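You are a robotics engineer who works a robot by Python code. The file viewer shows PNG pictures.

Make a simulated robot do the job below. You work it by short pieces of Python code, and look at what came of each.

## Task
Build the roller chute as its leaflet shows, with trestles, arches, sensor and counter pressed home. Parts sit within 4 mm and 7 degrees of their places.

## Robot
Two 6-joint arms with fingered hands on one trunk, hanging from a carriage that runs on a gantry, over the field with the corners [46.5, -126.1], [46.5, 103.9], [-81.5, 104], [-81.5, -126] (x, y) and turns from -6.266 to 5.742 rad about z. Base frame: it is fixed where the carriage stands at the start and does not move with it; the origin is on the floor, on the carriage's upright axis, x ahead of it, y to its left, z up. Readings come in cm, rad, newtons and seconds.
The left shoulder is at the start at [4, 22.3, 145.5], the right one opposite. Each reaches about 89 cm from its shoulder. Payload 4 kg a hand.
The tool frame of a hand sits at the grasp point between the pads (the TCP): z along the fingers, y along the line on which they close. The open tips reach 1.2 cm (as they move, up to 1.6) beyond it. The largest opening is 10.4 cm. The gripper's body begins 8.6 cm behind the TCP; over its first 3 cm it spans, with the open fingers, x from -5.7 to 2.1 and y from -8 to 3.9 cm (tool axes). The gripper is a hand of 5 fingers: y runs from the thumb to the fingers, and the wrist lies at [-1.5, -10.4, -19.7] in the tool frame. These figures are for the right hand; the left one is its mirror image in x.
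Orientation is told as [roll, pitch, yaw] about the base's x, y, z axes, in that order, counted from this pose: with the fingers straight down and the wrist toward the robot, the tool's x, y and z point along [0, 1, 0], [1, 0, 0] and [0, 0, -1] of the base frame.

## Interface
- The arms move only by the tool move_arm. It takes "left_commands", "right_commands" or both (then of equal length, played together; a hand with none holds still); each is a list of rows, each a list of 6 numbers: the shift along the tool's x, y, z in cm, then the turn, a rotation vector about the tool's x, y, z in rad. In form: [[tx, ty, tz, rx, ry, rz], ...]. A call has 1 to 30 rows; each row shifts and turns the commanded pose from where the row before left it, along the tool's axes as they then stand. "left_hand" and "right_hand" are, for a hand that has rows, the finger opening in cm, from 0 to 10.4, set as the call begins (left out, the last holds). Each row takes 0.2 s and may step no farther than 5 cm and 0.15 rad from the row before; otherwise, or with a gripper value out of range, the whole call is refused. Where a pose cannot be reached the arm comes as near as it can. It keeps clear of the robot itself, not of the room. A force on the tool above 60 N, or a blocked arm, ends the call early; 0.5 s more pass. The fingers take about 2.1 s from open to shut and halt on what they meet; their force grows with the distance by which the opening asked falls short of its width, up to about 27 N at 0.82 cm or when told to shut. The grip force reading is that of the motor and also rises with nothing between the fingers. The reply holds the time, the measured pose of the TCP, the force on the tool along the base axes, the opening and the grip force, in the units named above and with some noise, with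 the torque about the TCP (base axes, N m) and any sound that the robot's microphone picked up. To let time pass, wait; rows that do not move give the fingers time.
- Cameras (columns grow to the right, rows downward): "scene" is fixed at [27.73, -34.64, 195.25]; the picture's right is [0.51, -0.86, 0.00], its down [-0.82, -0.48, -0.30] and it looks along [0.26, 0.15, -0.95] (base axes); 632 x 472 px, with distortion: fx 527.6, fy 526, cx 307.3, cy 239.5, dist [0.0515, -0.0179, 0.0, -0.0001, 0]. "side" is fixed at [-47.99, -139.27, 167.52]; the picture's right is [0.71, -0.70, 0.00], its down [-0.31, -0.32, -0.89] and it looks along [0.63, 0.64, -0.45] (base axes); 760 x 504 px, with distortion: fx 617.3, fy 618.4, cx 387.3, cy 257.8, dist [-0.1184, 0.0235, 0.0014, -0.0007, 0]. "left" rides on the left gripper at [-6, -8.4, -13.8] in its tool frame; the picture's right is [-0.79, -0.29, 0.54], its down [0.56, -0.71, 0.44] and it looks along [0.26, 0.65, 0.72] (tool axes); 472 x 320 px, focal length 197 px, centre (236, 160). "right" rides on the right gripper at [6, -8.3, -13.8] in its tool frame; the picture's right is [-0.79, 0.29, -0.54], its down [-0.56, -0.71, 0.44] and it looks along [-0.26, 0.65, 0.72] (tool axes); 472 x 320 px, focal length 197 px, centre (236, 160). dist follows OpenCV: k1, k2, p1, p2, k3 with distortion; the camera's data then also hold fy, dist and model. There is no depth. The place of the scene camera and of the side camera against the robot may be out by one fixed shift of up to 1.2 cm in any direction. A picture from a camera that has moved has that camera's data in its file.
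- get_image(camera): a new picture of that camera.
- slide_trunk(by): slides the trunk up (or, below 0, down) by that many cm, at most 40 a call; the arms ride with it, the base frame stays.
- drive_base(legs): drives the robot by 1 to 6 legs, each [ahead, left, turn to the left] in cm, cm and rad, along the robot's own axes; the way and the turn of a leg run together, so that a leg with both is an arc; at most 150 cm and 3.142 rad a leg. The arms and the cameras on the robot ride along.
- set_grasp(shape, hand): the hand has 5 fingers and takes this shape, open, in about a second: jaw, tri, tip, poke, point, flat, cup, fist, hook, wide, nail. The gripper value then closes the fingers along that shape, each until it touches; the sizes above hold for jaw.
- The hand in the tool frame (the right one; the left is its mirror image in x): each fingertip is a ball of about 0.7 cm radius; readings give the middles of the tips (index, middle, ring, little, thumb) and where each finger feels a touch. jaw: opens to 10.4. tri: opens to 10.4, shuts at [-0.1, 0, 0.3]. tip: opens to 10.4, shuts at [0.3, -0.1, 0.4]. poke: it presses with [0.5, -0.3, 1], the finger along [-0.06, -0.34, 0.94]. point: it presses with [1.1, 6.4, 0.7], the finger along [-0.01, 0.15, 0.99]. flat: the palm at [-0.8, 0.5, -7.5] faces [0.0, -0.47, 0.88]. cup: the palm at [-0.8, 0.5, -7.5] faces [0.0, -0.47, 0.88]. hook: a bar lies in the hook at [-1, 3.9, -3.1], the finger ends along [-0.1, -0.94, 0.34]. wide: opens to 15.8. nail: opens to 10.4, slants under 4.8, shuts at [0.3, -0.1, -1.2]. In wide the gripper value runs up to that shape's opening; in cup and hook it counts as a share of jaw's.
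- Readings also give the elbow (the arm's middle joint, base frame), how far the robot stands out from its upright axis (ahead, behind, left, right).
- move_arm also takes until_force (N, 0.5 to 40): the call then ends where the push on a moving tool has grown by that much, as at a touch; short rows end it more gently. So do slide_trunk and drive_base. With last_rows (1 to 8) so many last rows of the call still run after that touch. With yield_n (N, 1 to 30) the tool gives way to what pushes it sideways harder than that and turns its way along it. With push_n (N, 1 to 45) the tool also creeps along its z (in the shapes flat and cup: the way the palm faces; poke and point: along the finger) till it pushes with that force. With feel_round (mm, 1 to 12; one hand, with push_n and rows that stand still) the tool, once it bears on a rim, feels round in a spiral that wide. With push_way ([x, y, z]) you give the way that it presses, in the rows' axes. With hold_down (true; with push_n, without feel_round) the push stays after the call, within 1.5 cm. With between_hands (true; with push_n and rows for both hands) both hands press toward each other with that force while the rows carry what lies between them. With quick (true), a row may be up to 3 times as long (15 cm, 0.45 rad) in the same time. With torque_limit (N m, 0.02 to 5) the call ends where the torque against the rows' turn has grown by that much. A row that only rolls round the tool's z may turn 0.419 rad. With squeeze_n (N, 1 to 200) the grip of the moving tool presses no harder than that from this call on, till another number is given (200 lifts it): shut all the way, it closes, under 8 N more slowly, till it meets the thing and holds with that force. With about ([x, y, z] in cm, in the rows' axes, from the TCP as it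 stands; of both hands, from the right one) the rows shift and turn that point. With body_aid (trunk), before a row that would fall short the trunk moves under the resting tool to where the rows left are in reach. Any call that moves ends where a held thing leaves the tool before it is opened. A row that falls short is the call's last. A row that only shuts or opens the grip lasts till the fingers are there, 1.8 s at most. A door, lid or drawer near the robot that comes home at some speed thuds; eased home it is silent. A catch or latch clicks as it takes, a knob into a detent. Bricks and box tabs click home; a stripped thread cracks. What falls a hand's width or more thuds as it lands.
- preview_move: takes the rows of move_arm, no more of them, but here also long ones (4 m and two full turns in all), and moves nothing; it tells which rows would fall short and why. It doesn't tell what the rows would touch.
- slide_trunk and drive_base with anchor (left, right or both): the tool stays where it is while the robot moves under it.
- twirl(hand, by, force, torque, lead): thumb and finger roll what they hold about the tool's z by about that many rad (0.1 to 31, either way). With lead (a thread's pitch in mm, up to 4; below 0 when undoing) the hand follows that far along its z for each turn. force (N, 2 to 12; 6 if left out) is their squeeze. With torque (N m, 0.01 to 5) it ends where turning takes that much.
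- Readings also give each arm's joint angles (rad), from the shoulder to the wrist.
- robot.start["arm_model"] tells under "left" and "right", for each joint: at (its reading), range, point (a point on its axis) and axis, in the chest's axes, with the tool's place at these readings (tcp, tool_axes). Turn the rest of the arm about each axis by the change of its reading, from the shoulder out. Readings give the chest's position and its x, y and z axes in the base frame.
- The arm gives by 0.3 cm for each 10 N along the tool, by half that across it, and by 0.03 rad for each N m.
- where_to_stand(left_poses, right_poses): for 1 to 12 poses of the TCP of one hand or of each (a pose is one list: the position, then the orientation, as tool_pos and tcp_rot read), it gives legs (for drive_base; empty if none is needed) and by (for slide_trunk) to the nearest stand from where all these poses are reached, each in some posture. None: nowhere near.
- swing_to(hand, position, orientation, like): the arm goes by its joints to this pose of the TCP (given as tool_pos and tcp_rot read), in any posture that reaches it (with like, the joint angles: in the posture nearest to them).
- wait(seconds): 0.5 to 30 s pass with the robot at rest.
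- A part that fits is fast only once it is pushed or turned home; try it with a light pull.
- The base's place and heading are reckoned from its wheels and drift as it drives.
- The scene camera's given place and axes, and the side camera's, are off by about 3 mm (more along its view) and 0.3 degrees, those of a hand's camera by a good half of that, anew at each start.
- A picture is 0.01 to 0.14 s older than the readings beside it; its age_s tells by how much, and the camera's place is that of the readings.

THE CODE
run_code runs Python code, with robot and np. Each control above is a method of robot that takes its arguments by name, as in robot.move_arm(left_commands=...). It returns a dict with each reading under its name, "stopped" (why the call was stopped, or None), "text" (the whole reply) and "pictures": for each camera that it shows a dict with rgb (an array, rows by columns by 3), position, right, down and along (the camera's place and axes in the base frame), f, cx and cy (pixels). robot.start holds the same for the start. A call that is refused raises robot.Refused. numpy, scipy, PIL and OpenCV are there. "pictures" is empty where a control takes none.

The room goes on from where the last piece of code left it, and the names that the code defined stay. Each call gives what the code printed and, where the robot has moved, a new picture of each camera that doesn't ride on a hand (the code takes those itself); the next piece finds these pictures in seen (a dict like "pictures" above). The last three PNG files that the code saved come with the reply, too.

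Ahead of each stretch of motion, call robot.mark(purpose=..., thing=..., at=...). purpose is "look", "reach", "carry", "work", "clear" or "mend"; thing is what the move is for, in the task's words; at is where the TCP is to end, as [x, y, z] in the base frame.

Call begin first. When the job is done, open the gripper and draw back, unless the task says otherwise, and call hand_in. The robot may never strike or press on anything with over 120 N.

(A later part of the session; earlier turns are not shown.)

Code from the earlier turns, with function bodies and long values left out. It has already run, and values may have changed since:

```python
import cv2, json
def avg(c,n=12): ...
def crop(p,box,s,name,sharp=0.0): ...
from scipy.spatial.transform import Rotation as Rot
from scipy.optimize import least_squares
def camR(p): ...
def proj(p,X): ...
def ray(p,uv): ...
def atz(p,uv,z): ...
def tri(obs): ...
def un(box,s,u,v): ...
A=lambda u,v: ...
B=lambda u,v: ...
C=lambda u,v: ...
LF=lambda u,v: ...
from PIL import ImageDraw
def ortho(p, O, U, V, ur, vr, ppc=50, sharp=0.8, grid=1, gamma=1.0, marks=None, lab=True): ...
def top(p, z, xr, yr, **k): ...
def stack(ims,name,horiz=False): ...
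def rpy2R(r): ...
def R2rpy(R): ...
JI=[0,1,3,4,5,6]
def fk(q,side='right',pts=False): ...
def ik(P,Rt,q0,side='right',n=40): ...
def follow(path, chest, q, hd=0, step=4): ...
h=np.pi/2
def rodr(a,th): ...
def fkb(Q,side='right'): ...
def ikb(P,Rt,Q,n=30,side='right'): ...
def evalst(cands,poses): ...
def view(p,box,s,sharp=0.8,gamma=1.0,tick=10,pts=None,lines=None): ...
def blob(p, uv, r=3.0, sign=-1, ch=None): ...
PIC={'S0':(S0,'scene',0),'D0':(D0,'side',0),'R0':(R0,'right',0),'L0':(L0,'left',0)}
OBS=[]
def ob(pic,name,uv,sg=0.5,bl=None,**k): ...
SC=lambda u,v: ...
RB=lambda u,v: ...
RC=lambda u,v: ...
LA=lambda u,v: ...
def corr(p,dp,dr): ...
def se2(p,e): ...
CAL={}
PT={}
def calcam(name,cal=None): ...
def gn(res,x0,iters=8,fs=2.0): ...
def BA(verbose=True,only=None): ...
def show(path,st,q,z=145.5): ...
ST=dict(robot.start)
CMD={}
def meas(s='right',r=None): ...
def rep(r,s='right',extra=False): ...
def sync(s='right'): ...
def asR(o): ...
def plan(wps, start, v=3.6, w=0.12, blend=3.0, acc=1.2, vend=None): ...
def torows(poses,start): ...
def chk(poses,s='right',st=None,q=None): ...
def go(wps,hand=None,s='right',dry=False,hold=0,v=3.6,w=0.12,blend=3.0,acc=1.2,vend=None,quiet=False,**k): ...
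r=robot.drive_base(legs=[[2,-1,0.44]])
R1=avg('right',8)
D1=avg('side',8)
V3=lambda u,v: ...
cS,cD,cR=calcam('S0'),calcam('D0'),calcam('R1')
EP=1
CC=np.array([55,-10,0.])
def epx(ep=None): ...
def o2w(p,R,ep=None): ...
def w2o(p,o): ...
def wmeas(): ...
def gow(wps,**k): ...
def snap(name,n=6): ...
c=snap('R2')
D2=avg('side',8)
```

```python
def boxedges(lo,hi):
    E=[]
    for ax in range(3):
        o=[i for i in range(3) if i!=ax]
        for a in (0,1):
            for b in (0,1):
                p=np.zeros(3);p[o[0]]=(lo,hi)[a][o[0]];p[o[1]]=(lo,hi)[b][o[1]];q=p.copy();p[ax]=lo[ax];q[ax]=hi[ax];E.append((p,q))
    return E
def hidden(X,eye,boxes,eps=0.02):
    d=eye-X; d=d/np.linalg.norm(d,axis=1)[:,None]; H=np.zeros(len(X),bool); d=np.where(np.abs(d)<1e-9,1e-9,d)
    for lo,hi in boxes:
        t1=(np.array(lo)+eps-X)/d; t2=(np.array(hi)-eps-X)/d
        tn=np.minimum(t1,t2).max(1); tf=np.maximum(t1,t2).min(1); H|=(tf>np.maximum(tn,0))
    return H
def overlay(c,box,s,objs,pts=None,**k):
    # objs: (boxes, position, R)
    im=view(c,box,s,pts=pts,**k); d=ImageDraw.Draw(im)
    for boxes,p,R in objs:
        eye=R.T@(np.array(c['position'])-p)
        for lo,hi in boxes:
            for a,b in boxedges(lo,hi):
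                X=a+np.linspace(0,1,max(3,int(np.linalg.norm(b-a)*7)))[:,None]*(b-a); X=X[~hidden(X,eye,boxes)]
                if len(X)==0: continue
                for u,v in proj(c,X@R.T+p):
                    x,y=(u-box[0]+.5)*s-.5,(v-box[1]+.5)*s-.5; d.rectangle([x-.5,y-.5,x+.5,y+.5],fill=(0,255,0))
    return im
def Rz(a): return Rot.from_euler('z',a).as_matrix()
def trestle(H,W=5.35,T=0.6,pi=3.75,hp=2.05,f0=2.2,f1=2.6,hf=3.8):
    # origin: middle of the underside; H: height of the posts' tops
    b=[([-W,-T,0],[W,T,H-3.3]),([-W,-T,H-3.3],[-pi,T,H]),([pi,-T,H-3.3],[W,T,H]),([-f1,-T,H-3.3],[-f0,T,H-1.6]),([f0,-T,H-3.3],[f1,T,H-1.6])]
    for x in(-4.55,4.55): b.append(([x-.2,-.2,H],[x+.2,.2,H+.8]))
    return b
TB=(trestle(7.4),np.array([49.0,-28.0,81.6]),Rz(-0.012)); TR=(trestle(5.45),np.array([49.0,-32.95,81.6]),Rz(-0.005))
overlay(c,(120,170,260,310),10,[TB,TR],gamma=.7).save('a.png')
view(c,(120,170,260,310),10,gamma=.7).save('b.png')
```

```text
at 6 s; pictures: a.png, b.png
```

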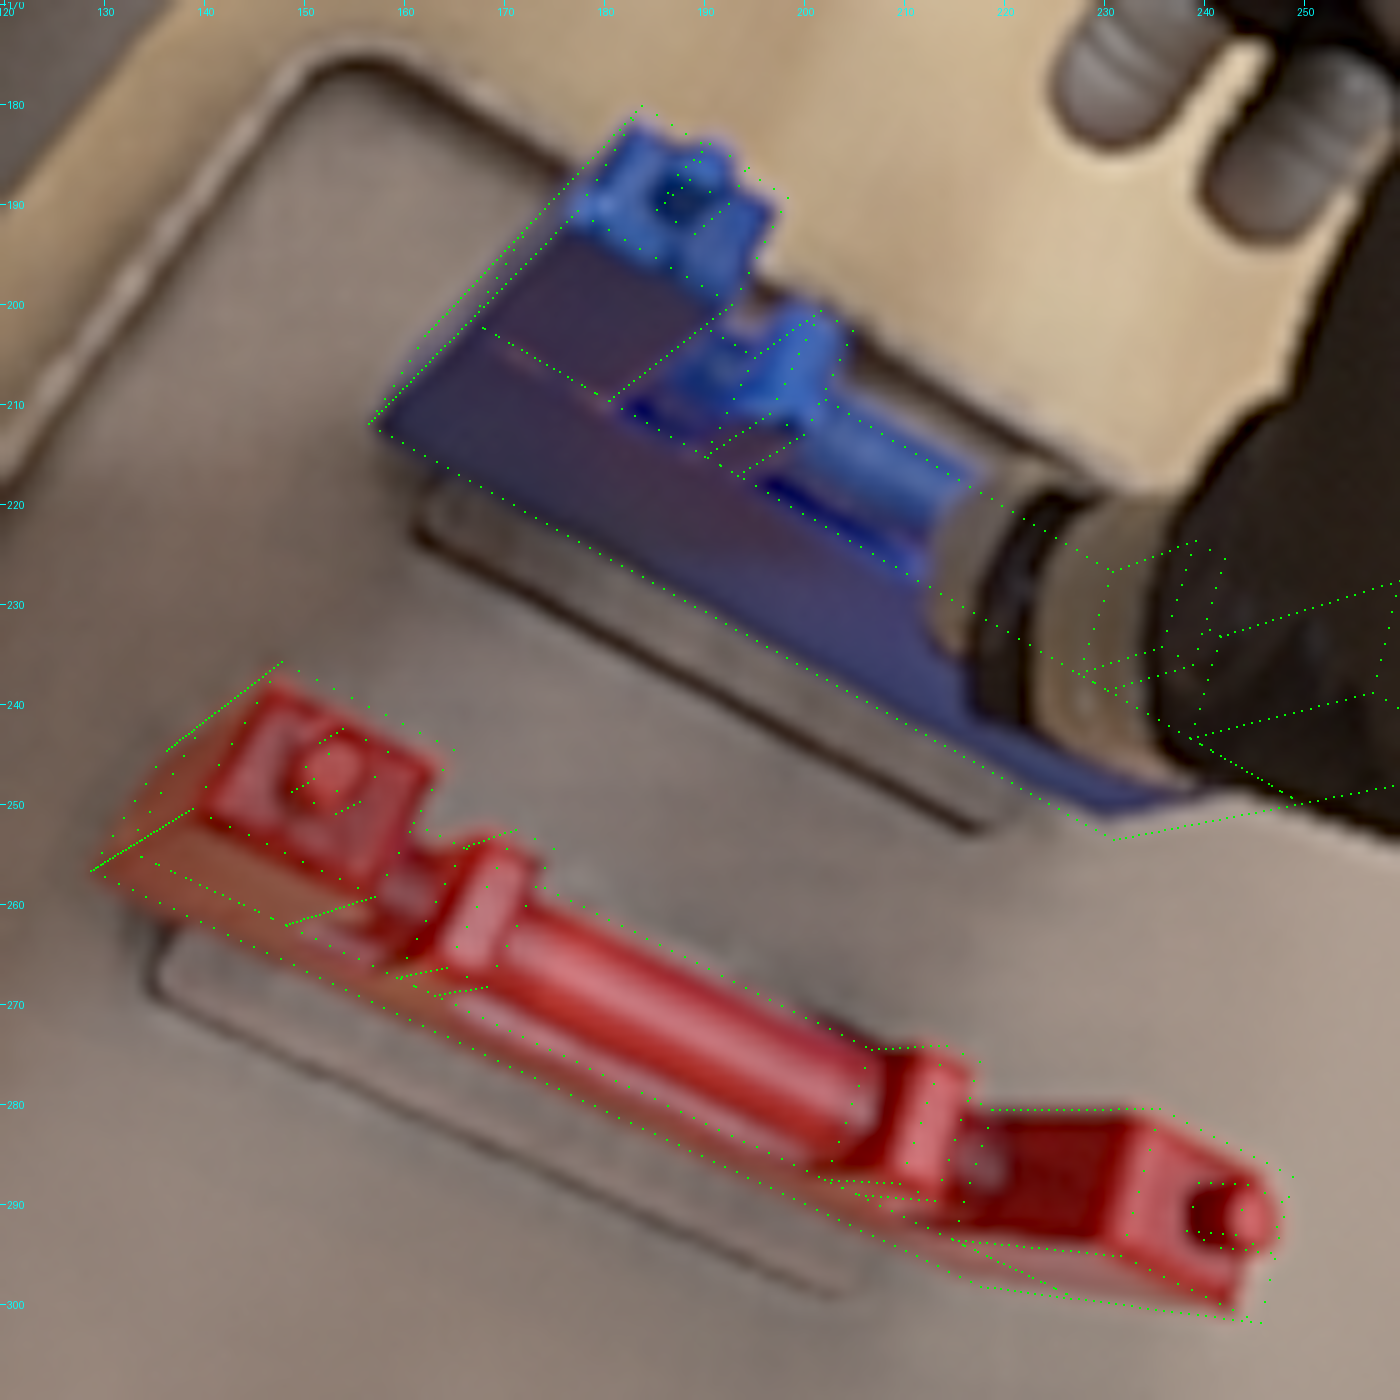

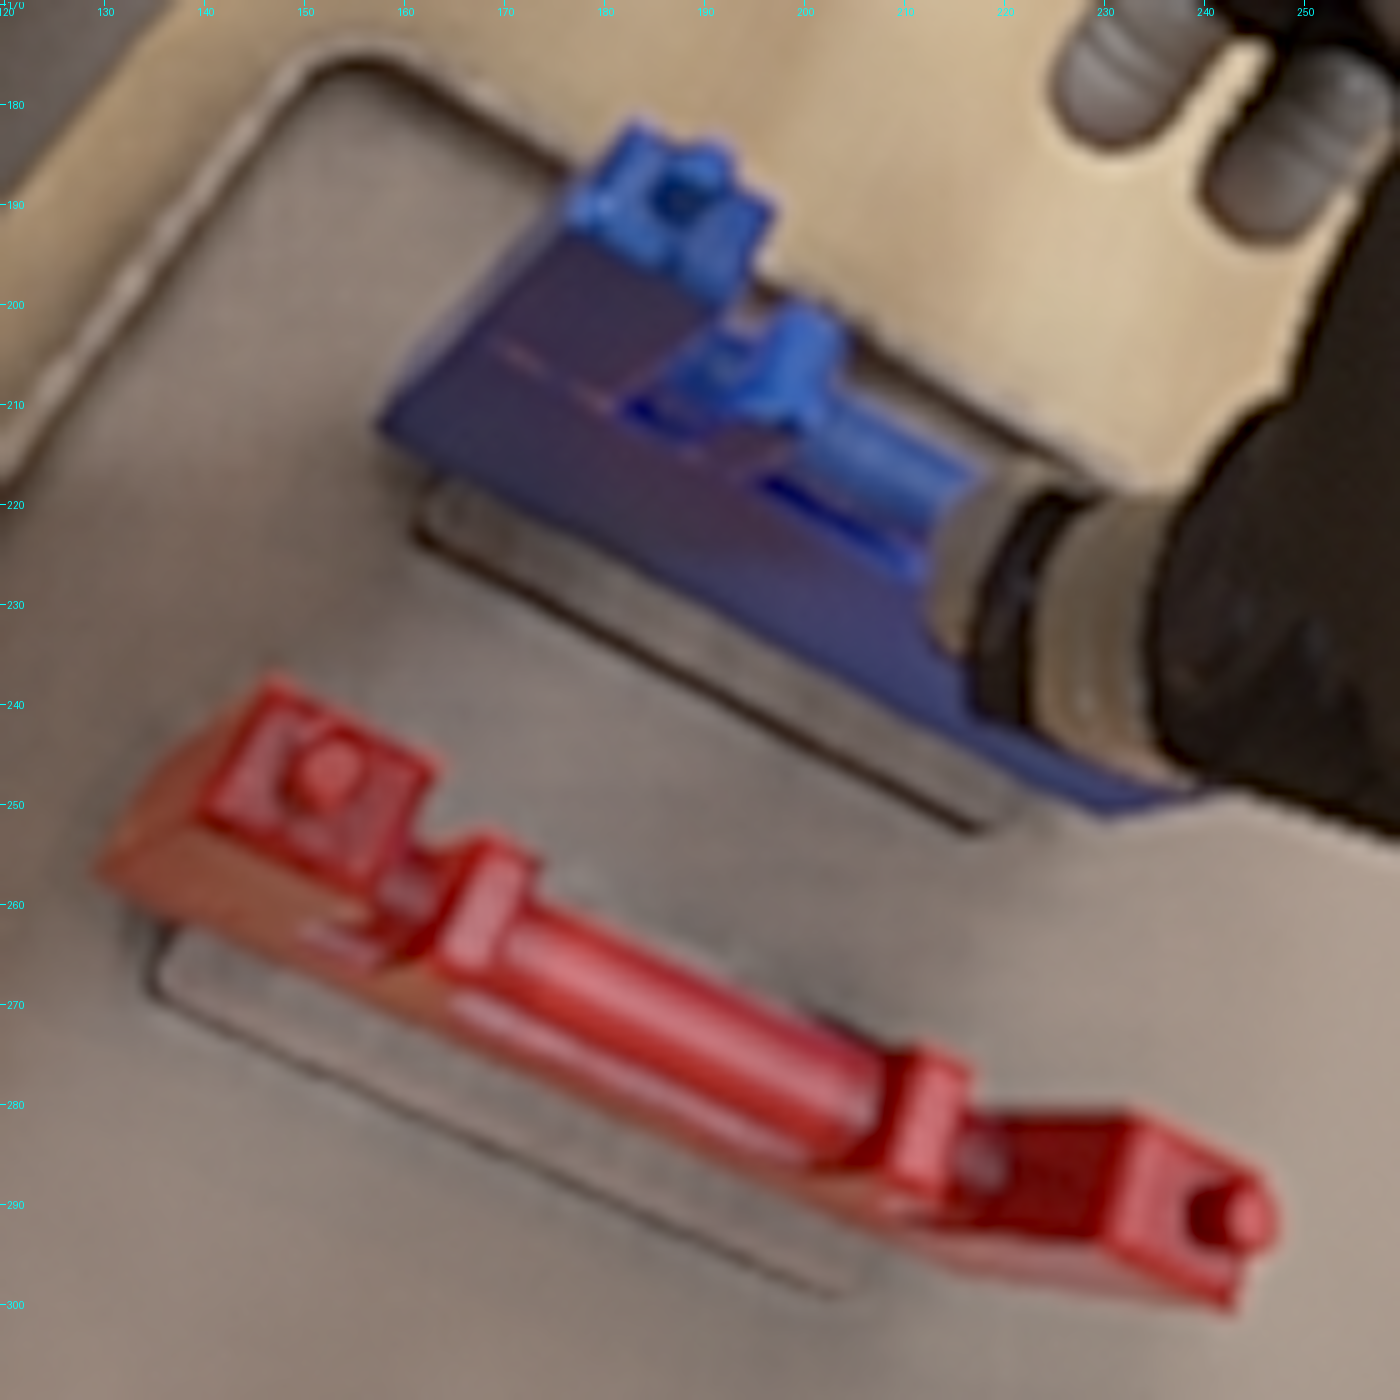

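```python
from scipy.ndimage import map_coordinates
V10=lambda u,v: un((120,170),10,u,v)
ob('R2','hRn',V3(827,275),0.2,2.5); ob('R2','lTL',V3(1323,224),0.4)
ob('S0','sL1',A(363,378),0.25,2.2); ob('S0','sL2',A(411,296),0.25,2.2); ob('R2','sL1',V3(871,832),0.4,2.3); ob('R2','sL2',V3(932,869),0.4,2.3)
ob('R2','tabNL',V3(742,108),0.4); ob('S0','tabNL',[88.7,210.3],0.5); ob('D0','tabNL',[213.2,245.7],0.5)
BA(only=['hRn','lTL','sL1','sL2','tabNL','hBn','hBf','hRf'])
def samples(boxes,eye,dens=5,skip=None):
    S=[]
    for bi,(lo,hi) in enumerate(boxes):
        if skip and bi in skip: continue
        for ei,(a,b) in enumerate(boxedges(lo,hi)):
            L=np.linalg.norm(b-a)
            if L<0.35: continue
            m=min(0.15/L,.5); t=np.linspace(m,1-m,max(1,int(L*dens))); X=a+t[:,None]*(b-a)
            ok=~hidden(X,eye,boxes)
            # drop seams between boxes that lie flush
            ax=ei//4; o=[i for i in range(3) if i!=ax]; cnt=np.zeros(len(X),int)
            for s1 in(-1,1):
                for s2 in(-1,1):
                    Y=X.copy(); Y[:,o[0]]+=s1*.04; Y[:,o[1]]+=s2*.04
                    cnt+=np.any([np.all((Y>np.array(l))&(Y<np.array(u)),1) for l,u in boxes],0)
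            ok&=(cnt==1)
            S+=[(bi,ei,tt) for tt in t[ok]]
    return S
def spts(boxes,S):
    E={}; X=[];Dn=[]
    for bi,ei,t in S:
        if bi not in E: E[bi]=boxedges(*boxes[bi])
        a,b=E[bi][ei]; X.append(a+t*(b-a)); Dn.append((b-a)/np.linalg.norm(b-a))
    return np.array(X),np.array(Dn)
def inpoly(uv,polys):
    return np.array([any(cv2.pointPolygonTest(np.float32(P),(float(u),float(v)),False)>=0 for P in polys) for u,v in uv],bool)
def edgefit(model,dims,dsig,p,R,views,psig=(1,1,1,.1,.1,.1),rng=(2.5,2,1.5,1.5),gmin=3,skip=None,verbose=True,dens=5):
    # views: (camera, mask polygons); rotation in the part's own axes
    keys=list(dsig); sg=np.r_[psig,[dsig[k] for k in keys]]; x=np.zeros(len(sg))
    def un_(x):
        v=x*sg; d=dict(dims); d.update({k:dims[k]+v[6+i] for i,k in enumerate(keys)}); return model(**d),p+v[:3],R@Rot.from_rotvec(v[3:6]).as_matrix(),d
    for rg in rng:
        bx,pp,RR,_=un_(x); data=[]
        for c,mask in views:
            S=samples(bx,RR.T@(np.array(c['position'])-pp),dens,skip); X,Dn=spts(bx,S); uv=proj(c,X@RR.T+pp); t=proj(c,(X+.05*Dn)@RR.T+pp)-uv
            tl=np.linalg.norm(t,axis=1); t/=tl[:,None]; n=np.c_[-t[:,1],t[:,0]]
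            a=c['f32']; ss=np.arange(-rg-.5,rg+.51,.25)
            pr=0
            for dt in(-.7,0,.7):
                Q=uv[:,None]+ss[None,:,None]*n[:,None]+dt*t[:,None]
                pr=pr+np.stack([map_coordinates(a[...,k],[Q[...,1],Q[...,0]],order=3,mode='nearest') for k in range(3)],-1)/3
            g=np.linalg.norm(pr[:,4:]-pr[:,:-4],axis=2)/1.73; s2=ss[2:-2]; i=np.argmax(g*np.exp(-.5*(s2/(1.5*rg))**2),1)
            ic=np.clip(i,1,len(s2)-2); ar=np.arange(len(i)); g0,g1,g2=g[ar,ic-1],g[ar,ic],g[ar,ic+1]
            off=s2[ic]+.25*np.clip(.5*(g0-g2)/np.minimum(g0-2*g1+g2,-1e-6),-1.5,1.5)
            ok=(i==ic)&(g1>gmin)&(uv[:,0]>2)&(uv[:,1]>2)&(uv[:,0]<a.shape[1]-3)&(uv[:,1]<a.shape[0]-3)
            if mask: ok&=~inpoly(uv,mask)
            wt=np.minimum(1,g1/12)*np.minimum(1,np.sqrt(tl/.05/dens/2))/0.35
            data.append((c,[s for s,o in zip(S,ok) if o],(uv+off[:,None]*n)[ok],n[ok],wt[ok]))
        def res(x):
            bx,pp,RR,_=un_(x); r=[x]
            for c,S,uv,n,wt in data:
                if len(S): r.append(((proj(c,spts(bx,S)[0]@RR.T+pp)-uv)*n).sum(1)*wt)
            return np.concatenate(r)
        s=gn(res,x,4,1.0); x=s.x
    bx,pp,RR,d=un_(x); sd=np.sqrt(np.diag(np.linalg.inv(s.jac.T@s.jac)))*sg
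    if verbose: print('p',pp,'rpy',np.round(Rot.from_matrix(RR).as_euler('xyz'),4).tolist(),'sd',np.round(sd[:6],3).tolist(),{k:round(float(d[k]),3) for k in keys},'n',[len(q[1]) for q in data],'cost',round(s.cost))
    return bx,pp,RR,d
def trestle(H=5.45,W=5.3,T=0.6,pi=3.75,hp=3.3,f0=2.2,f1=2.6,hf=1.6):
    b=[([-W,-T,0],[W,T,H-hp]),([-W,-T,H-hp],[-pi,T,H]),([pi,-T,H-hp],[W,T,H]),([-f1,-T,H-hp],[-f0,T,H-hf]),([f0,-T,H-hp],[f1,T,H-hf]),([-pi,-.35,H-hp],[pi,.35,H-hp+1.0])]
    for x in(-4.55,4.55): b.append(([x-.2,-.2,H],[x+.2,.2,H+.8]))
    return b
HM=[[(209,215),(232,212),(245,200),(236,197),(220,182),(228,160),(250,130),(290,100),(472,100),(472,320),(400,320),(330,235),(300,236),(275,261),(235,252),(212,238)]]
cS,cD,c=calcam('S0'),calcam('D0'),calcam('R2')
td=dict(H=5.45,W=5.3,T=0.6,pi=3.75,hp=3.3,f0=2.2,f1=2.6,hf=1.6)
TR=edgefit(trestle,td,dict(H=.3,W=.2,T=.1,pi=.2,hp=.2,f0=.2,f1=.2,hf=.3),np.array([49.0,-32.95,81.6]),Rz(-.005),[(c,HM),(cS,None),(cD,None),(calcam('R0'),None)],psig=(1,1,1,.01,.005,.05),skip=[5,6,7])
tb=dict(TR[3]); tb['H']+=1.95
TB=edgefit(trestle,tb,dict(H=.3),np.array([49.0,-28.0,81.6]),Rz(-.01),[(c,HM),(cS,None),(cD,[[(351,287),(383,275),(384,300),(355,312)]]),(calcam('R0'),None)],psig=(1,1,1,.01,.005,.05),skip=[5,6,7])
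overlay(c,(120,170,260,310),10,[TB[:3],TR[:3]],gamma=.7).save('a.png')
overlay(cD,(330,255,395,320),16,[TB[:3],TR[:3]],gamma=.7).save('b.png')
```

```text
numpy/_core/fromnumeric.py:3860: RuntimeWarning: Mean of empty slice.
  return _methods._mean(a, axis=axis, dtype=dtype,
numpy/_core/_methods.py:144: RuntimeWarning: invalid value encountered in divide
  ret = ret.dtype.type(ret / rcount)
Traceback (most recent call last):
  File "code19", line 5, in <module>
    ob('S0','sL1',A(363,378),0.25,2.2); ob('S0','sL2',A(411,296),0.25,2.2); ob('R2','sL1',V3(871,832),0.4,2.3); ob('R2','sL2',V3(932,869),0.4,2.3)
                                                                                                                ~~^^^^^^^^^^^^^^^^^^^^^^^^^^^^^^^^
  File "code9", line 7, in ob
    u2=blob(PIC[pic][0],uv,bl,**k)
  File "code8", line 33, in blob
    s=least_squares(res,[uv[0],uv[1],np.median(z),sign*(z.max()-z.min()),2.5/r,2.5/r,0]); uv=s.x[:2]
                                                        ~~~~~^^
ValueError: zero-size array to reduction operation maximum which has no identity
at 6 s; pictures: none, as the robot has not moved
```

```python
def blob(p,uv,r=3.0,sign=-1,ch=None):
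    a=p['f32'] if 'f32' in p else p['rgb'].astype(np.float32)
    g=a.mean(2) if ch is None else a@np.array(ch,np.float32)
    uv=np.array(uv,float)
    for it in range(2):
        R=int(np.ceil(r))+1; u0,v0=int(round(uv[0])),int(round(uv[1]))
        vv,uu=np.mgrid[v0-R:v0+R+1,u0-R:u0+R+1]; m=(np.hypot(uu-uv[0],vv-uv[1])<=r)&(uu>=0)&(vv>=0)&(uu<g.shape[1])&(vv<g.shape[0]); uu=uu[m];vv=vv[m]; z=g[vv,uu]
        if len(z)<8: return uv+99
        def res(x):
            du=uu-x[0];dv=vv-x[1]
            return np.r_[x[2]+x[3]*np.exp(-.5*((du*x[4]+dv*x[6])**2+(dv*x[5])**2))-z,3*(x[4]-x[5]),3*x[6]]
        s=least_squares(res,[uv[0],uv[1],np.median(z),sign*(z.max()-z.min()+1),2.5/r,2.5/r,0],bounds=([uv[0]-2,uv[1]-2,-50,-500 if sign<0 else 0,.15,.15,-1],[uv[0]+2,uv[1]+2,400,0 if sign<0 else 500,3,3,1])); uv=s.x[:2]
    return uv
OBS[:]=[o for o in OBS if o[1] not in('sL1','sL2')]
ob('R2','tabNL',V3(742,108),0.4); ob('S0','tabNL',[88.7,210.3],0.5); ob('D0','tabNL',[213.2,245.7],0.5)
BA(only=['hRn','lTL','tabNL','hBn','hBf','hRf'])
def samples(boxes,eye,dens=5,skip=None):
    S=[]
    for bi,(lo,hi) in enumerate(boxes):
        if skip and bi in skip: continue
        for ei,(a,b) in enumerate(boxedges(lo,hi)):
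            L=np.linalg.norm(b-a)
            if L<0.35: continue
            m=min(0.15/L,.5); t=np.linspace(m,1-m,max(1,int(L*dens))); X=a+t[:,None]*(b-a)
            ok=~hidden(X,eye,boxes)
            ax=ei//4; o=[i for i in range(3) if i!=ax]; cnt=np.zeros(len(X),int)
            for s1 in(-1,1):
                for s2 in(-1,1):
                    Y=X.copy(); Y[:,o[0]]+=s1*.04; Y[:,o[1]]+=s2*.04
                    cnt+=np.any([np.all((Y>np.array(l))&(Y<np.array(u)),1) for l,u in boxes],0)
            ok&=(cnt==1)
            S+=[(bi,ei,tt) for tt in t[ok]]
    return S
def spts(boxes,S):
    E=np.array([boxedges(*b) for b in boxes]); S=np.array(S); e=E[S[:,0].astype(int),S[:,1].astype(int)]; d=e[:,1]-e[:,0]
    return e[:,0]+S[:,2:3]*d,d/np.linalg.norm(d,axis=1)[:,None]
def inpoly(uv,polys):
    return np.array([any(cv2.pointPolygonTest(np.float32(P),(float(u),float(v)),False)>=0 for P in polys) for u,v in uv],bool)
def edgefit(model,dims,dsig,p,R,views,psig=(1,1,1,.1,.1,.1),rng=(2.5,2,1.5,1.5),gmin=3,skip=None,verbose=True,dens=5):
    keys=list(dsig); sg=np.r_[psig,[dsig[k] for k in keys]]; x=np.zeros(len(sg))
    def un_(x):
        v=x*sg; d=dict(dims); d.update({k:dims[k]+v[6+i] for i,k in enumerate(keys)}); return model(**d),p+v[:3],R@Rot.from_rotvec(v[3:6]).as_matrix(),d
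    for rg in rng:
        bx,pp,RR,_=un_(x); data=[]
        for c,mask in views:
            S=samples(bx,RR.T@(np.array(c['position'])-pp),dens,skip); X,Dn=spts(bx,S); uv=proj(c,X@RR.T+pp); t=proj(c,(X+.05*Dn)@RR.T+pp)-uv
            tl=np.linalg.norm(t,axis=1); t/=tl[:,None]; n=np.c_[-t[:,1],t[:,0]]
            a=c['f32']; ss=np.arange(-rg-.5,rg+.51,.25)
            Q=uv[None,:,None]+ss[None,None,:,None]*n[None,:,None]+np.array([-.7,0,.7])[:,None,None,None]*t[None,:,None]
            pr=np.stack([map_coordinates(a[...,k],[Q[...,1],Q[...,0]],order=3,mode='nearest') for k in range(3)],-1).mean(0)
            g=np.linalg.norm(pr[:,4:]-pr[:,:-4],axis=2)/1.73; s2=ss[2:-2]; i=np.argmax(g*np.exp(-.5*(s2/(1.5*rg))**2),1)
            ic=np.clip(i,1,len(s2)-2); ar=np.arange(len(i)); g0,g1,g2=g[ar,ic-1],g[ar,ic],g[ar,ic+1]
            off=s2[ic]+.25*np.clip(.5*(g0-g2)/np.minimum(g0-2*g1+g2,-1e-6),-1.5,1.5)
            ok=(i==ic)&(g1>gmin)&(uv[:,0]>2)&(uv[:,1]>2)&(uv[:,0]<a.shape[1]-3)&(uv[:,1]<a.shape[0]-3)
            if mask: ok&=~inpoly(uv,mask)
            wt=np.minimum(1,g1/12)*np.minimum(1,np.sqrt(tl/.05/dens/2))/0.35
            data.append((c,[s for s,o in zip(S,ok) if o],(uv+off[:,None]*n)[ok],n[ok],wt[ok]))
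        def res(x):
            bx,pp,RR,_=un_(x); r=[x]
            for c,S,uv,n,wt in data:
                if len(S): r.append(((proj(c,spts(bx,S)[0]@RR.T+pp)-uv)*n).sum(1)*wt)
            return np.concatenate(r)
        s=gn(res,x,4,1.0); x=s.x
    bx,pp,RR,d=un_(x); sd=np.sqrt(np.diag(np.linalg.inv(s.jac.T@s.jac)))*sg
    if verbose: print('p',pp,'rpy',np.round(Rot.from_matrix(RR).as_euler('xyz'),4).tolist(),'sd',np.round(sd[:6],3).tolist(),{k:round(float(d[k]),3) for k in keys},'n',[len(q[1]) for q in data],'cost',round(s.cost))
    return bx,pp,RR,d
def trestle(H=5.45,W=5.3,T=0.6,pi=3.75,hp=3.3,f0=2.2,f1=2.6,hf=1.6):
    b=[([-W,-T,0],[W,T,H-hp]),([-W,-T,H-hp],[-pi,T,H]),([pi,-T,H-hp],[W,T,H]),([-f1,-T,H-hp],[-f0,T,H-hf]),([f0,-T,H-hp],[f1,T,H-hf]),([-pi,-.35,H-hp],[pi,.35,H-hp+1.0])]
    for x in(-4.55,4.55): b.append(([x-.2,-.2,H],[x+.2,.2,H+.8]))
    return b
HM=[[(209,215),(232,212),(245,200),(236,197),(220,182),(228,160),(250,130),(290,100),(472,100),(472,320),(400,320),(330,235),(300,236),(275,261),(235,252),(212,238)]]
cS,cD,c=calcam('S0'),calcam('D0'),calcam('R2')
td=dict(H=5.45,W=5.3,T=0.6,pi=3.75,hp=3.3,f0=2.2,f1=2.6,hf=1.6)
TR=edgefit(trestle,td,dict(H=.3,W=.2,T=.1,pi=.2,hp=.2,f0=.2,f1=.2,hf=.3),np.array([49.0,-32.95,81.6]),Rz(-.005),[(c,HM),(cS,None),(cD,None),(calcam('R0'),None)],psig=(1,1,1,.01,.005,.05),skip=[5,6,7])
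tb=dict(TR[3]); tb['H']+=1.95
TB=edgefit(trestle,tb,dict(H=.3),np.array([49.0,-28.0,81.6]),Rz(-.01),[(c,HM),(cS,None),(cD,[[(351,287),(383,275),(384,300),(355,312)]]),(calcam('R0'),None)],psig=(1,1,1,.01,.005,.05),skip=[5,6,7])
overlay(c,(120,170,260,310),10,[TB[:3],TR[:3]],gamma=.7).save('a.png')
overlay(cD,(330,255,395,320),16,[TB[:3],TR[:3]],gamma=.7).save('b.png')
```

```text
shift [-0.2096, 0.0343, -0.2908] sd [0.328, 0.3127, 0.3392]
scene [-0.009, -0.027, 0.3329, -0.0026, 0.0051, -0.0017] sd [0.2217, 0.2319, 0.3191, 0.0027, 0.0025, 0.0019]
side [-0.0352, 0.0026, -0.2832, 0.0034, 0.0002, -0.0009] sd [0.2244, 0.2299, 0.3761, 0.0018, 0.0019, 0.0021]
right [0.0661, 0.0514, -0.0951, -0.0009, 0.0026, -0.0022] sd [0.1224, 0.1027, 0.1473, 0.0019, 0.0019, 0.0017]
left [0.036, 0.0543, -0.0265, 0.0005, -0.0009, -0.0009] sd [0.1413, 0.1316, 0.1821, 0.0037, 0.0037, 0.0028]
ep1 [-0.0605, 0.0193, 0.0028] sd [0.0875, 0.0904, 0.0017]
hBf [58.09 -6.88 81.47] sd [0.12 0.13 0.2 ] S0(0.1,0.0) D0(0.0,0.0) R0(-0.0,-0.1) R1(-0.0,-0.1)
hBn [52.09 -6.48 81.48] sd [0.11 0.13 0.19] S0(0.0,-0.0) D0(0.0,-0.0) R0(-0.0,0.0) R1(-0.0,-0.0)
hRf [59.42 12.57 81.48] sd [0.15 0.16 0.2 ] S0(-0.0,-0.0) D0(-0.1,0.1) R1(0.0,0.0)
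hRn [53.44 12.98 81.48] sd [0.14 0.16 0.2 ] S0(-0.0,-0.0) D0(-0.0,0.0) R1(-0.0,0.1) R2(0.1,-0.0)
lTL [ 81.58  22.67 106.71] sd [0.23 0.23 0.22] S0(0.1,-0.1) D0(-0.3,0.1) R2(0.0,0.0)
tabNL [38.89 31.21 80.14] sd [0.17 0.26 0.26] R2(-0.3,0.2) S0(-0.3,0.2) D0(0.4,-0.7)
cost 42.9 dof 102
p [ 48.99 -33.1   81.35] rpy [-0.0175, 0.0016, -0.0029] sd [0.013, 0.007, 0.033, 0.002, 0.003, 0.001] {'H': 5.521, 'W': 5.293, 'T': 0.529, 'pi': 3.707, 'hp': 2.35, 'f0': 2.184, 'f1': 2.661, 'hf': 1.543} n [294, 335, 279, 312] cost 642
p [ 49.06 -27.88  80.87] rpy [0.0134, -0.0048, -0.0013] sd [0.012, 0.011, 0.038, 0.002, 0.002, 0.001] {'H': 7.983} n [185, 336, 225, 322] cost 615
at 6 s; pictures: a.png, b.png
```

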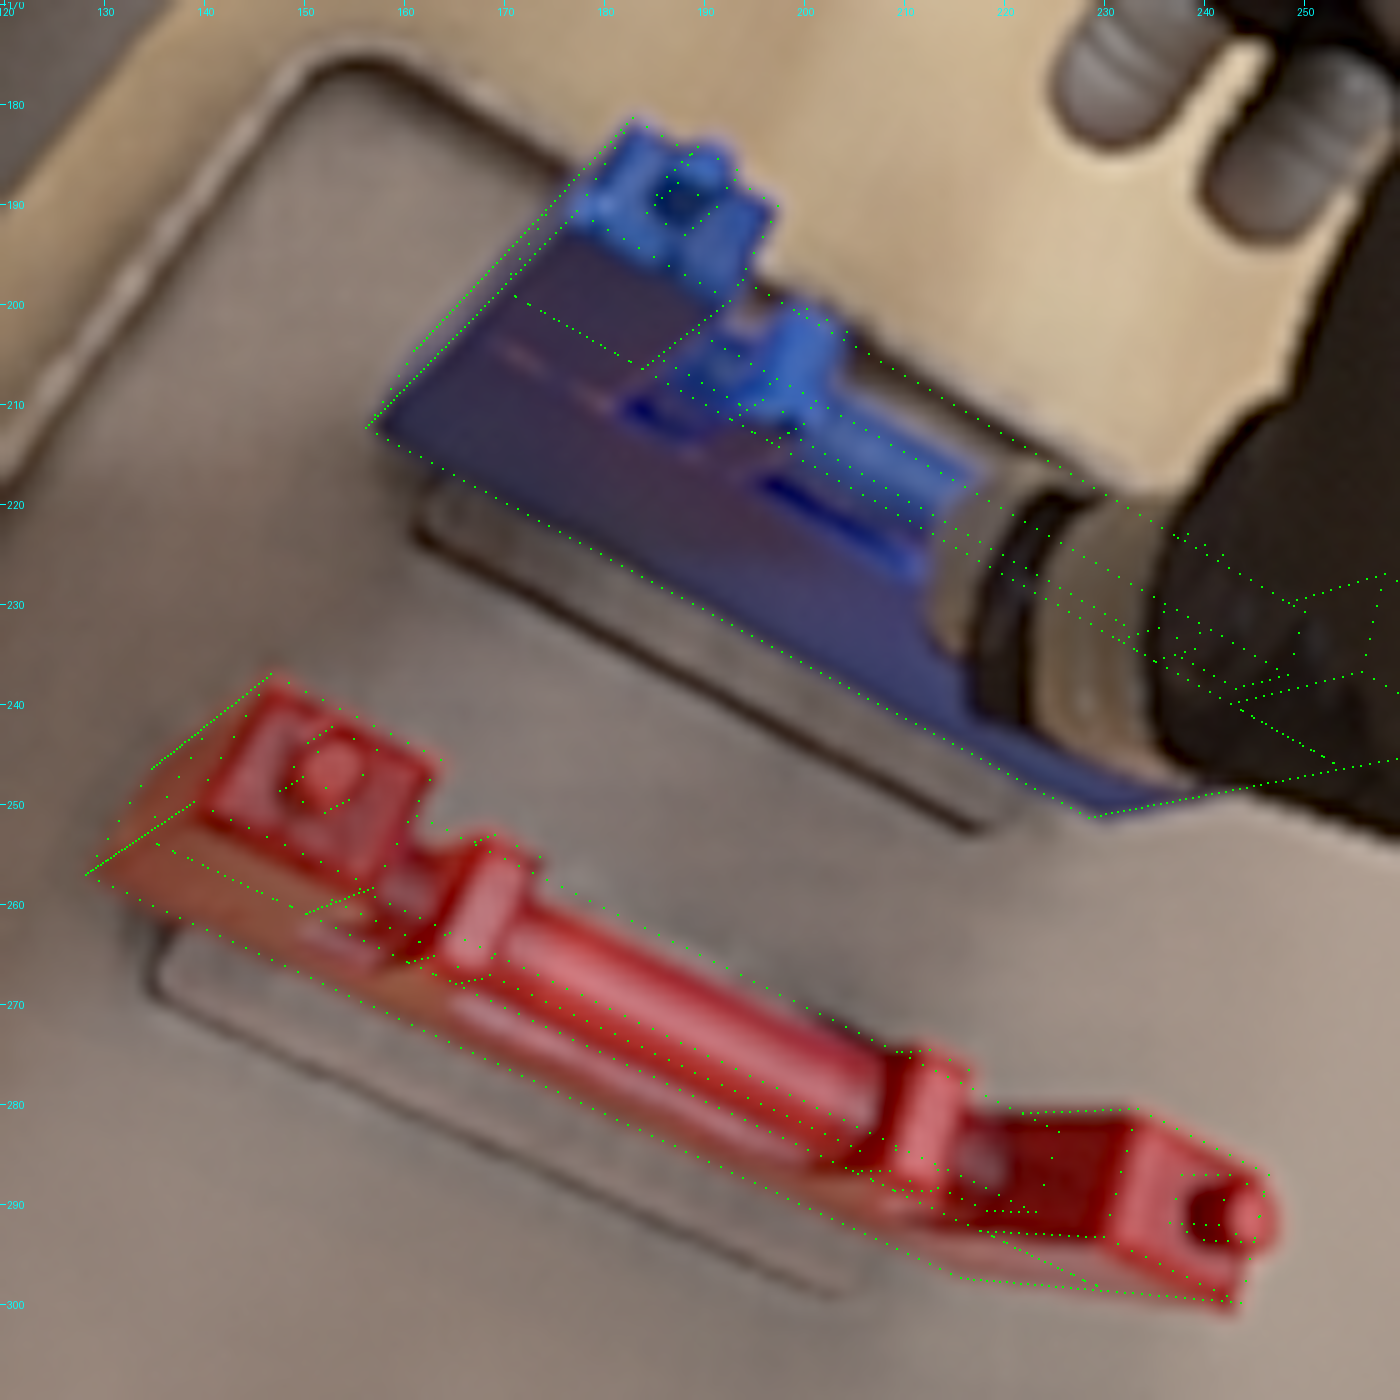

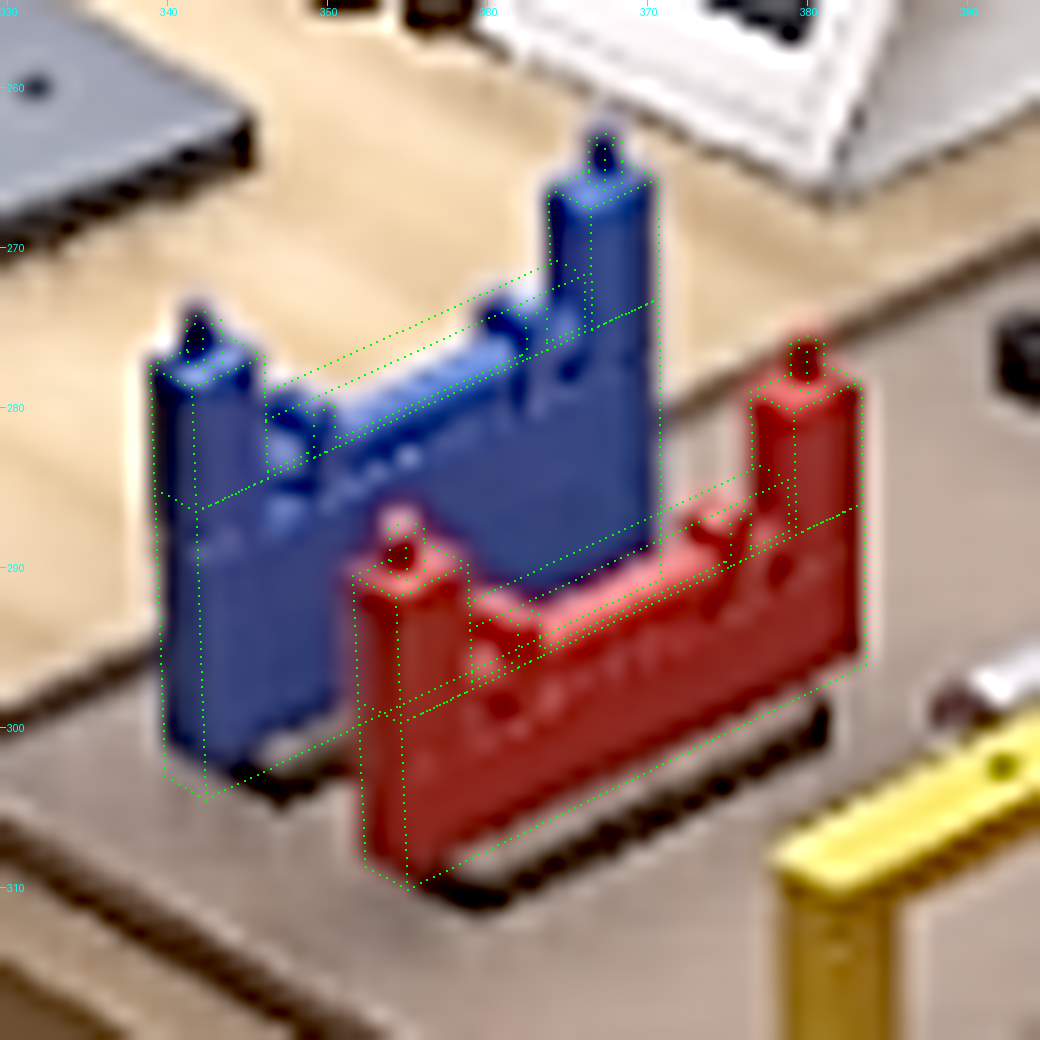

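```python
sync()
gow([([48.0,-27.93,85.2],h-0.003)],v=2.5,acc=1.0,vend=0.6)
c=snap('R3')
r=robot.move_arm(right_commands=[[0]*6],right_hand=0.0); rep(r,extra=True)
c4=snap('R4'); D4=avg('side',8)
stack([view(c,(130,110,290,270),5,gamma=.7),view(c4,(130,110,290,270),5,gamma=.7)],'a.png',True)
view(D4,(320,245,400,320),12,gamma=.7).save('b.png')
```

```text
t 6.9 stop None pos [48.17, -27.94, 85.22] rot [0.002, 0.001, 1.564] F [-0.1, 1.2, -0.2] T [0.0, 0.0, 0.0] w 3.12 g 0.1 q [-0.28  0.76  1.5   1.45 -1.07 -1.46]
    right joints allow a turn about the tool's z of [4.189, -1.745]
   err mm [ 1.6 -0.1  0.2] mrad [-0.99  2.01 -1.  ]
t 8.4 stop None pos [48.13, -27.97, 85.22] rot [0.002, 0.002, 1.564] F [0.5, 0.9, 0.7] T [0.0, 0.04, 0.0] w 0.67 g 27.0 q [-0.28  0.76  1.51  1.45 -1.07 -1.46]
    right_mean force [0.04, -0.08, -0.13]
    right_touch [[0.57, 0.2, 0.44], [-1.02, 0.23, 0.39], None, None, [0.11, -1.02, 0.33]]
    right joints allow a turn about the tool's z of [4.189, -1.745]
t: 8.4
left_tool_pos: [37.65, 63.03, 102.65]
left_tcp_rot: [0.0, 0.001, 0.44]
left_contact_force: [1.3, 0.6, 0.3]
left_mean force: [-0.05, 0.17, 0.06]
left_torque: [0.0, -0.01, -0.01]
left_width: 10.39
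left_finger_force: 0.0
left_shape: jaw
left_fingertips: [[-1.09, 5.84, 0.36], [1.01, 5.92, 0.35], [3.13, 5.9, -0.08], [5.49, 5.53, -1.82], [-0.02, -5.89, 0.19]]
left_joint angles: [0.377, 0.387, 0.0, 1.459, 0.401, -1.199, -0.044]
left_elbow: [4.04, 39.22, 116.94]
right_tool_pos: [48.13, -27.97, 85.22]
right_tcp_rot: [0.002, 0.002, 1.564]
right_contact_force: [0.5, 0.9, 0.7]
right_mean force: [0.04, -0.08, -0.13]
right_torque: [0.0, 0.04, 0.0]
right_width: 0.67
right_finger_force: 27.0
right_shape: tri
right_fingertips: [[0.57, 0.71, 0.46], [-1.01, 0.74, 0.43], [-2.67, -0.79, -5.72], [-4.21, -1.02, -6.32], [0.02, -1.52, 0.3]]
right_touch: [[0.57, 0.2, 0.44], [-1.02, 0.23, 0.39], -, -, [0.11, -1.02, 0.33]]
right_joint angles: [-0.281, 0.757, 0.0, 1.506, 1.45, -1.073, -1.456]
right_elbow: [21.61, -41.98, 120.78]
right joints allow a turn about the tool's z of: [4.189, -1.745]
trunk travel left (down, up): [-78.8, 1.2]
robot x, y, heading: [2.28, -0.87, 0.437]
stands out: [66.8, 9.4, 48.8, 59.9]
chest position: [2.2, -0.71, 145.59]
chest axes: [[0.9053, 0.4248, 0.0], [-0.4248, 0.9053, 0.0001], [0.0, -0.0001, 1.0]]
at 8 s; pictures: scene, side, a.png, b.png
```

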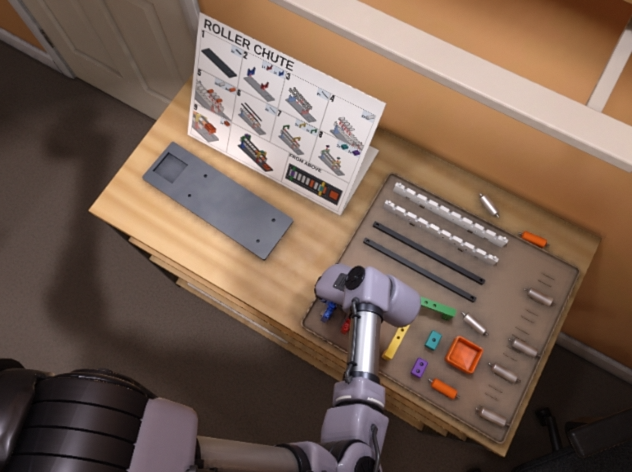

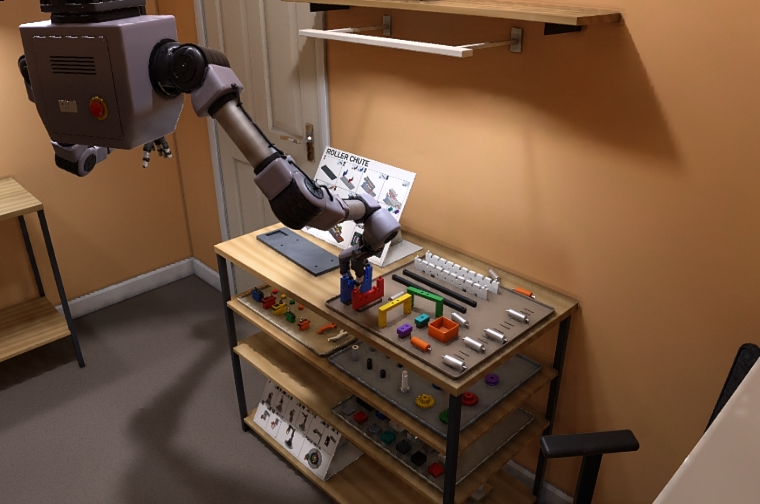

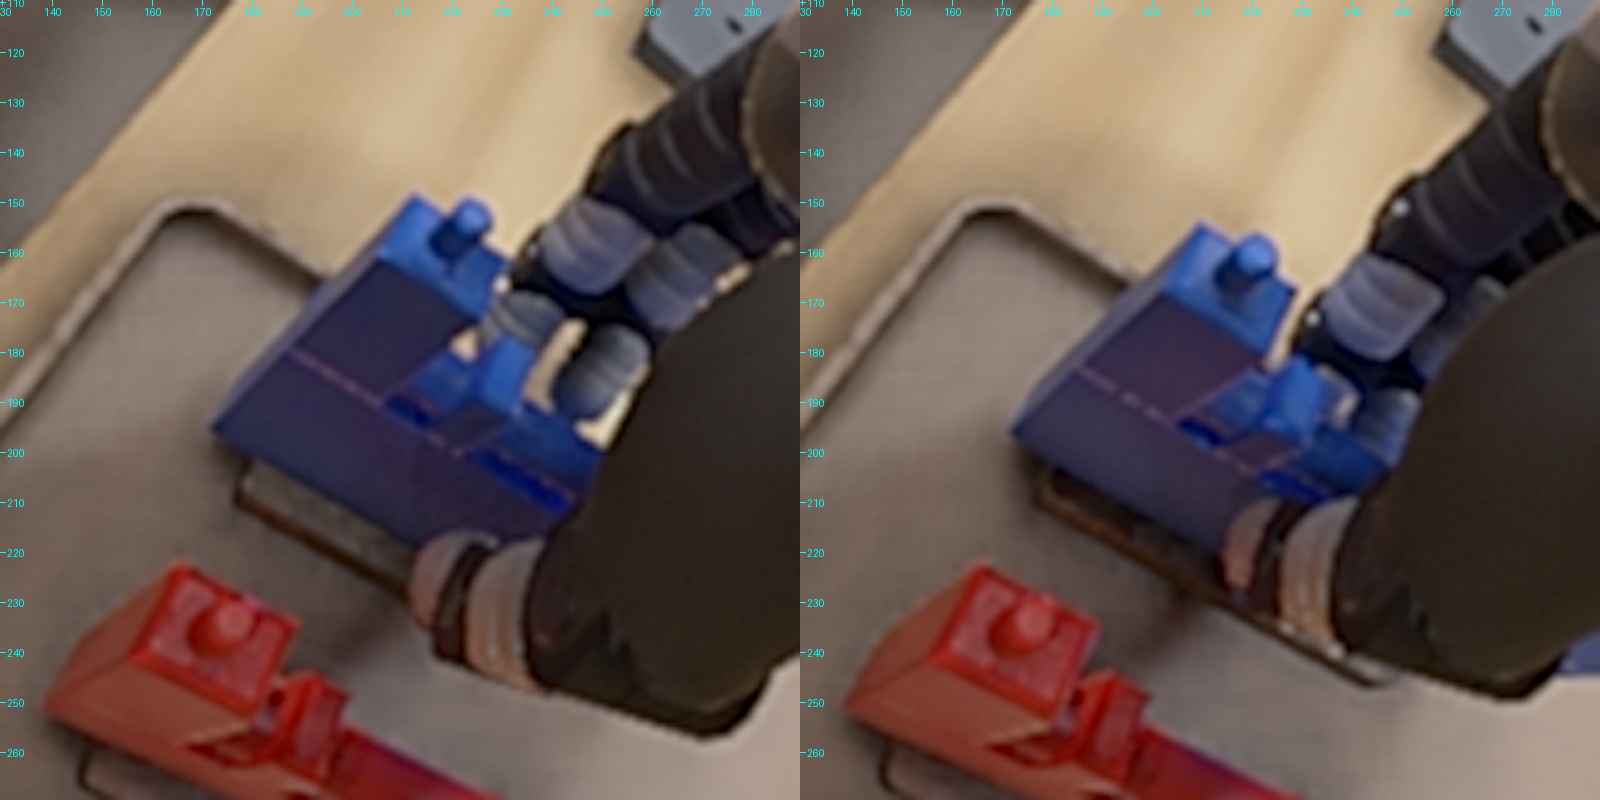

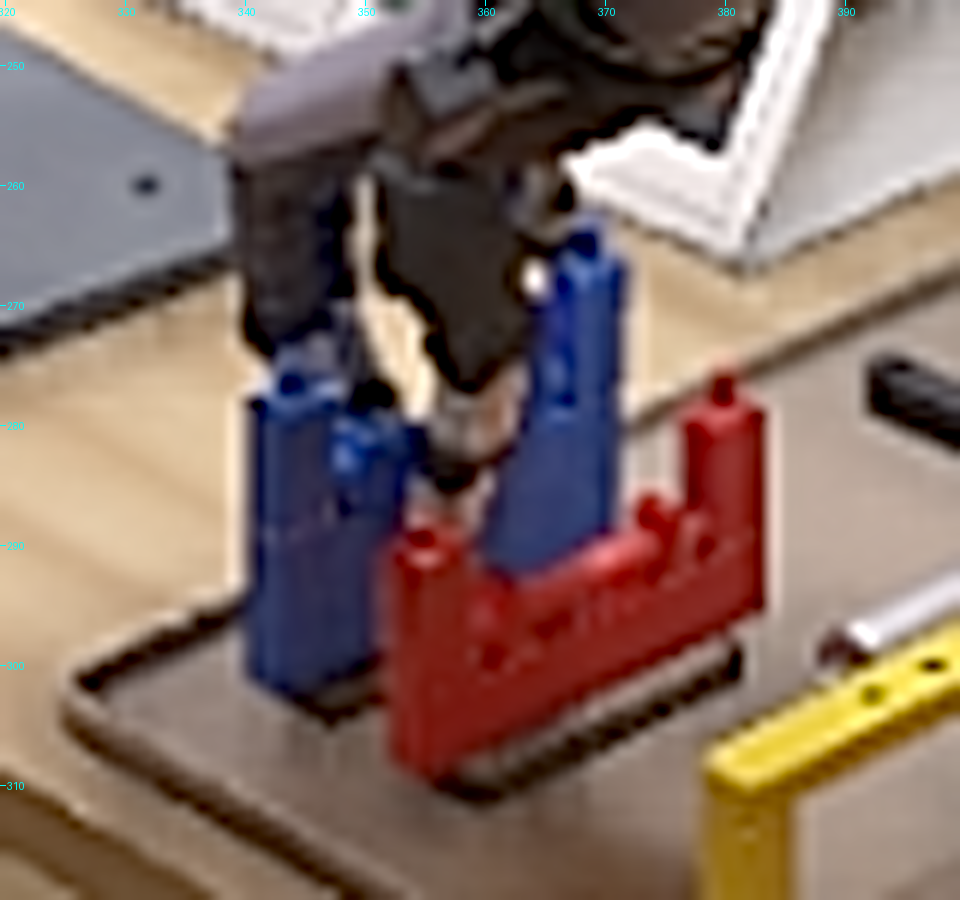

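```python
hB=(PT['hBf']+PT['hBn'])/2; hR=(PT['hRf']+PT['hRn'])/2
d=hR-hB; pyaw=np.arctan2(-d[0],d[1]); print(hB,hR,np.linalg.norm(d),pyaw)
robot.mark(purpose='carry',thing='blue trestle',at=[54.2,-6.2,85.2])
sync()
tgt=hB+Rz(pyaw)@np.array([-0.9,0.3,0]); tgt[2]=88.2
gow([([48.13,-27.95,89.5],h-0.003),([tgt[0]-1,tgt[1]-3,89.8],h+pyaw),(tgt,h+pyaw)],v=3.0,acc=0.9,vend=0.6,blend=2.0,hold=2)
print(ST['right_fingertips'])
c5=snap('R5'); D5=avg('side',8); S5=avg('scene',8)
view(c5,(130,110,310,270),8,gamma=.7).save('a.png')
stack([view(D5,(285,210,365,285),10,gamma=.7),view(S5,(230,200,310,275),10,gamma=.7)],'b.png',True)
```

```text
[55.09 -6.68 81.48] [56.43 12.77 81.48] 19.499366270200145 -0.06895197603993067
t 11.3 stop None pos [54.12, -6.26, 88.18] rot [-0.004, 0.005, 1.504] F [0.7, -0.3, -0.9] T [-0.02, 0.0, 0.0] w 0.33 g 27.3 q [ 0.08  0.25  1.54  0.82 -1.32 -1.13]
    right_mean force [0.25, -0.73, -0.62]
    right_touch [[0.6, 0.33, 0.47], [-1.03, 0.3, 0.42], None, None, [-0.03, -0.85, 0.21]]
    right joints allow a turn about the tool's z of [2.094, -1.92]
   err mm [-1.63  0.76 -0.2 ] mrad [-5.26 -3.64  4.97]
[[0.57, 0.71, 0.46], [-1.01, 0.74, 0.43], [-2.74, -0.5, -6.57], [-4.35, -0.66, -6.98], [-0.05, -1.4, 0.17]]
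at 11 s; pictures: scene, side, a.png, b.png
```

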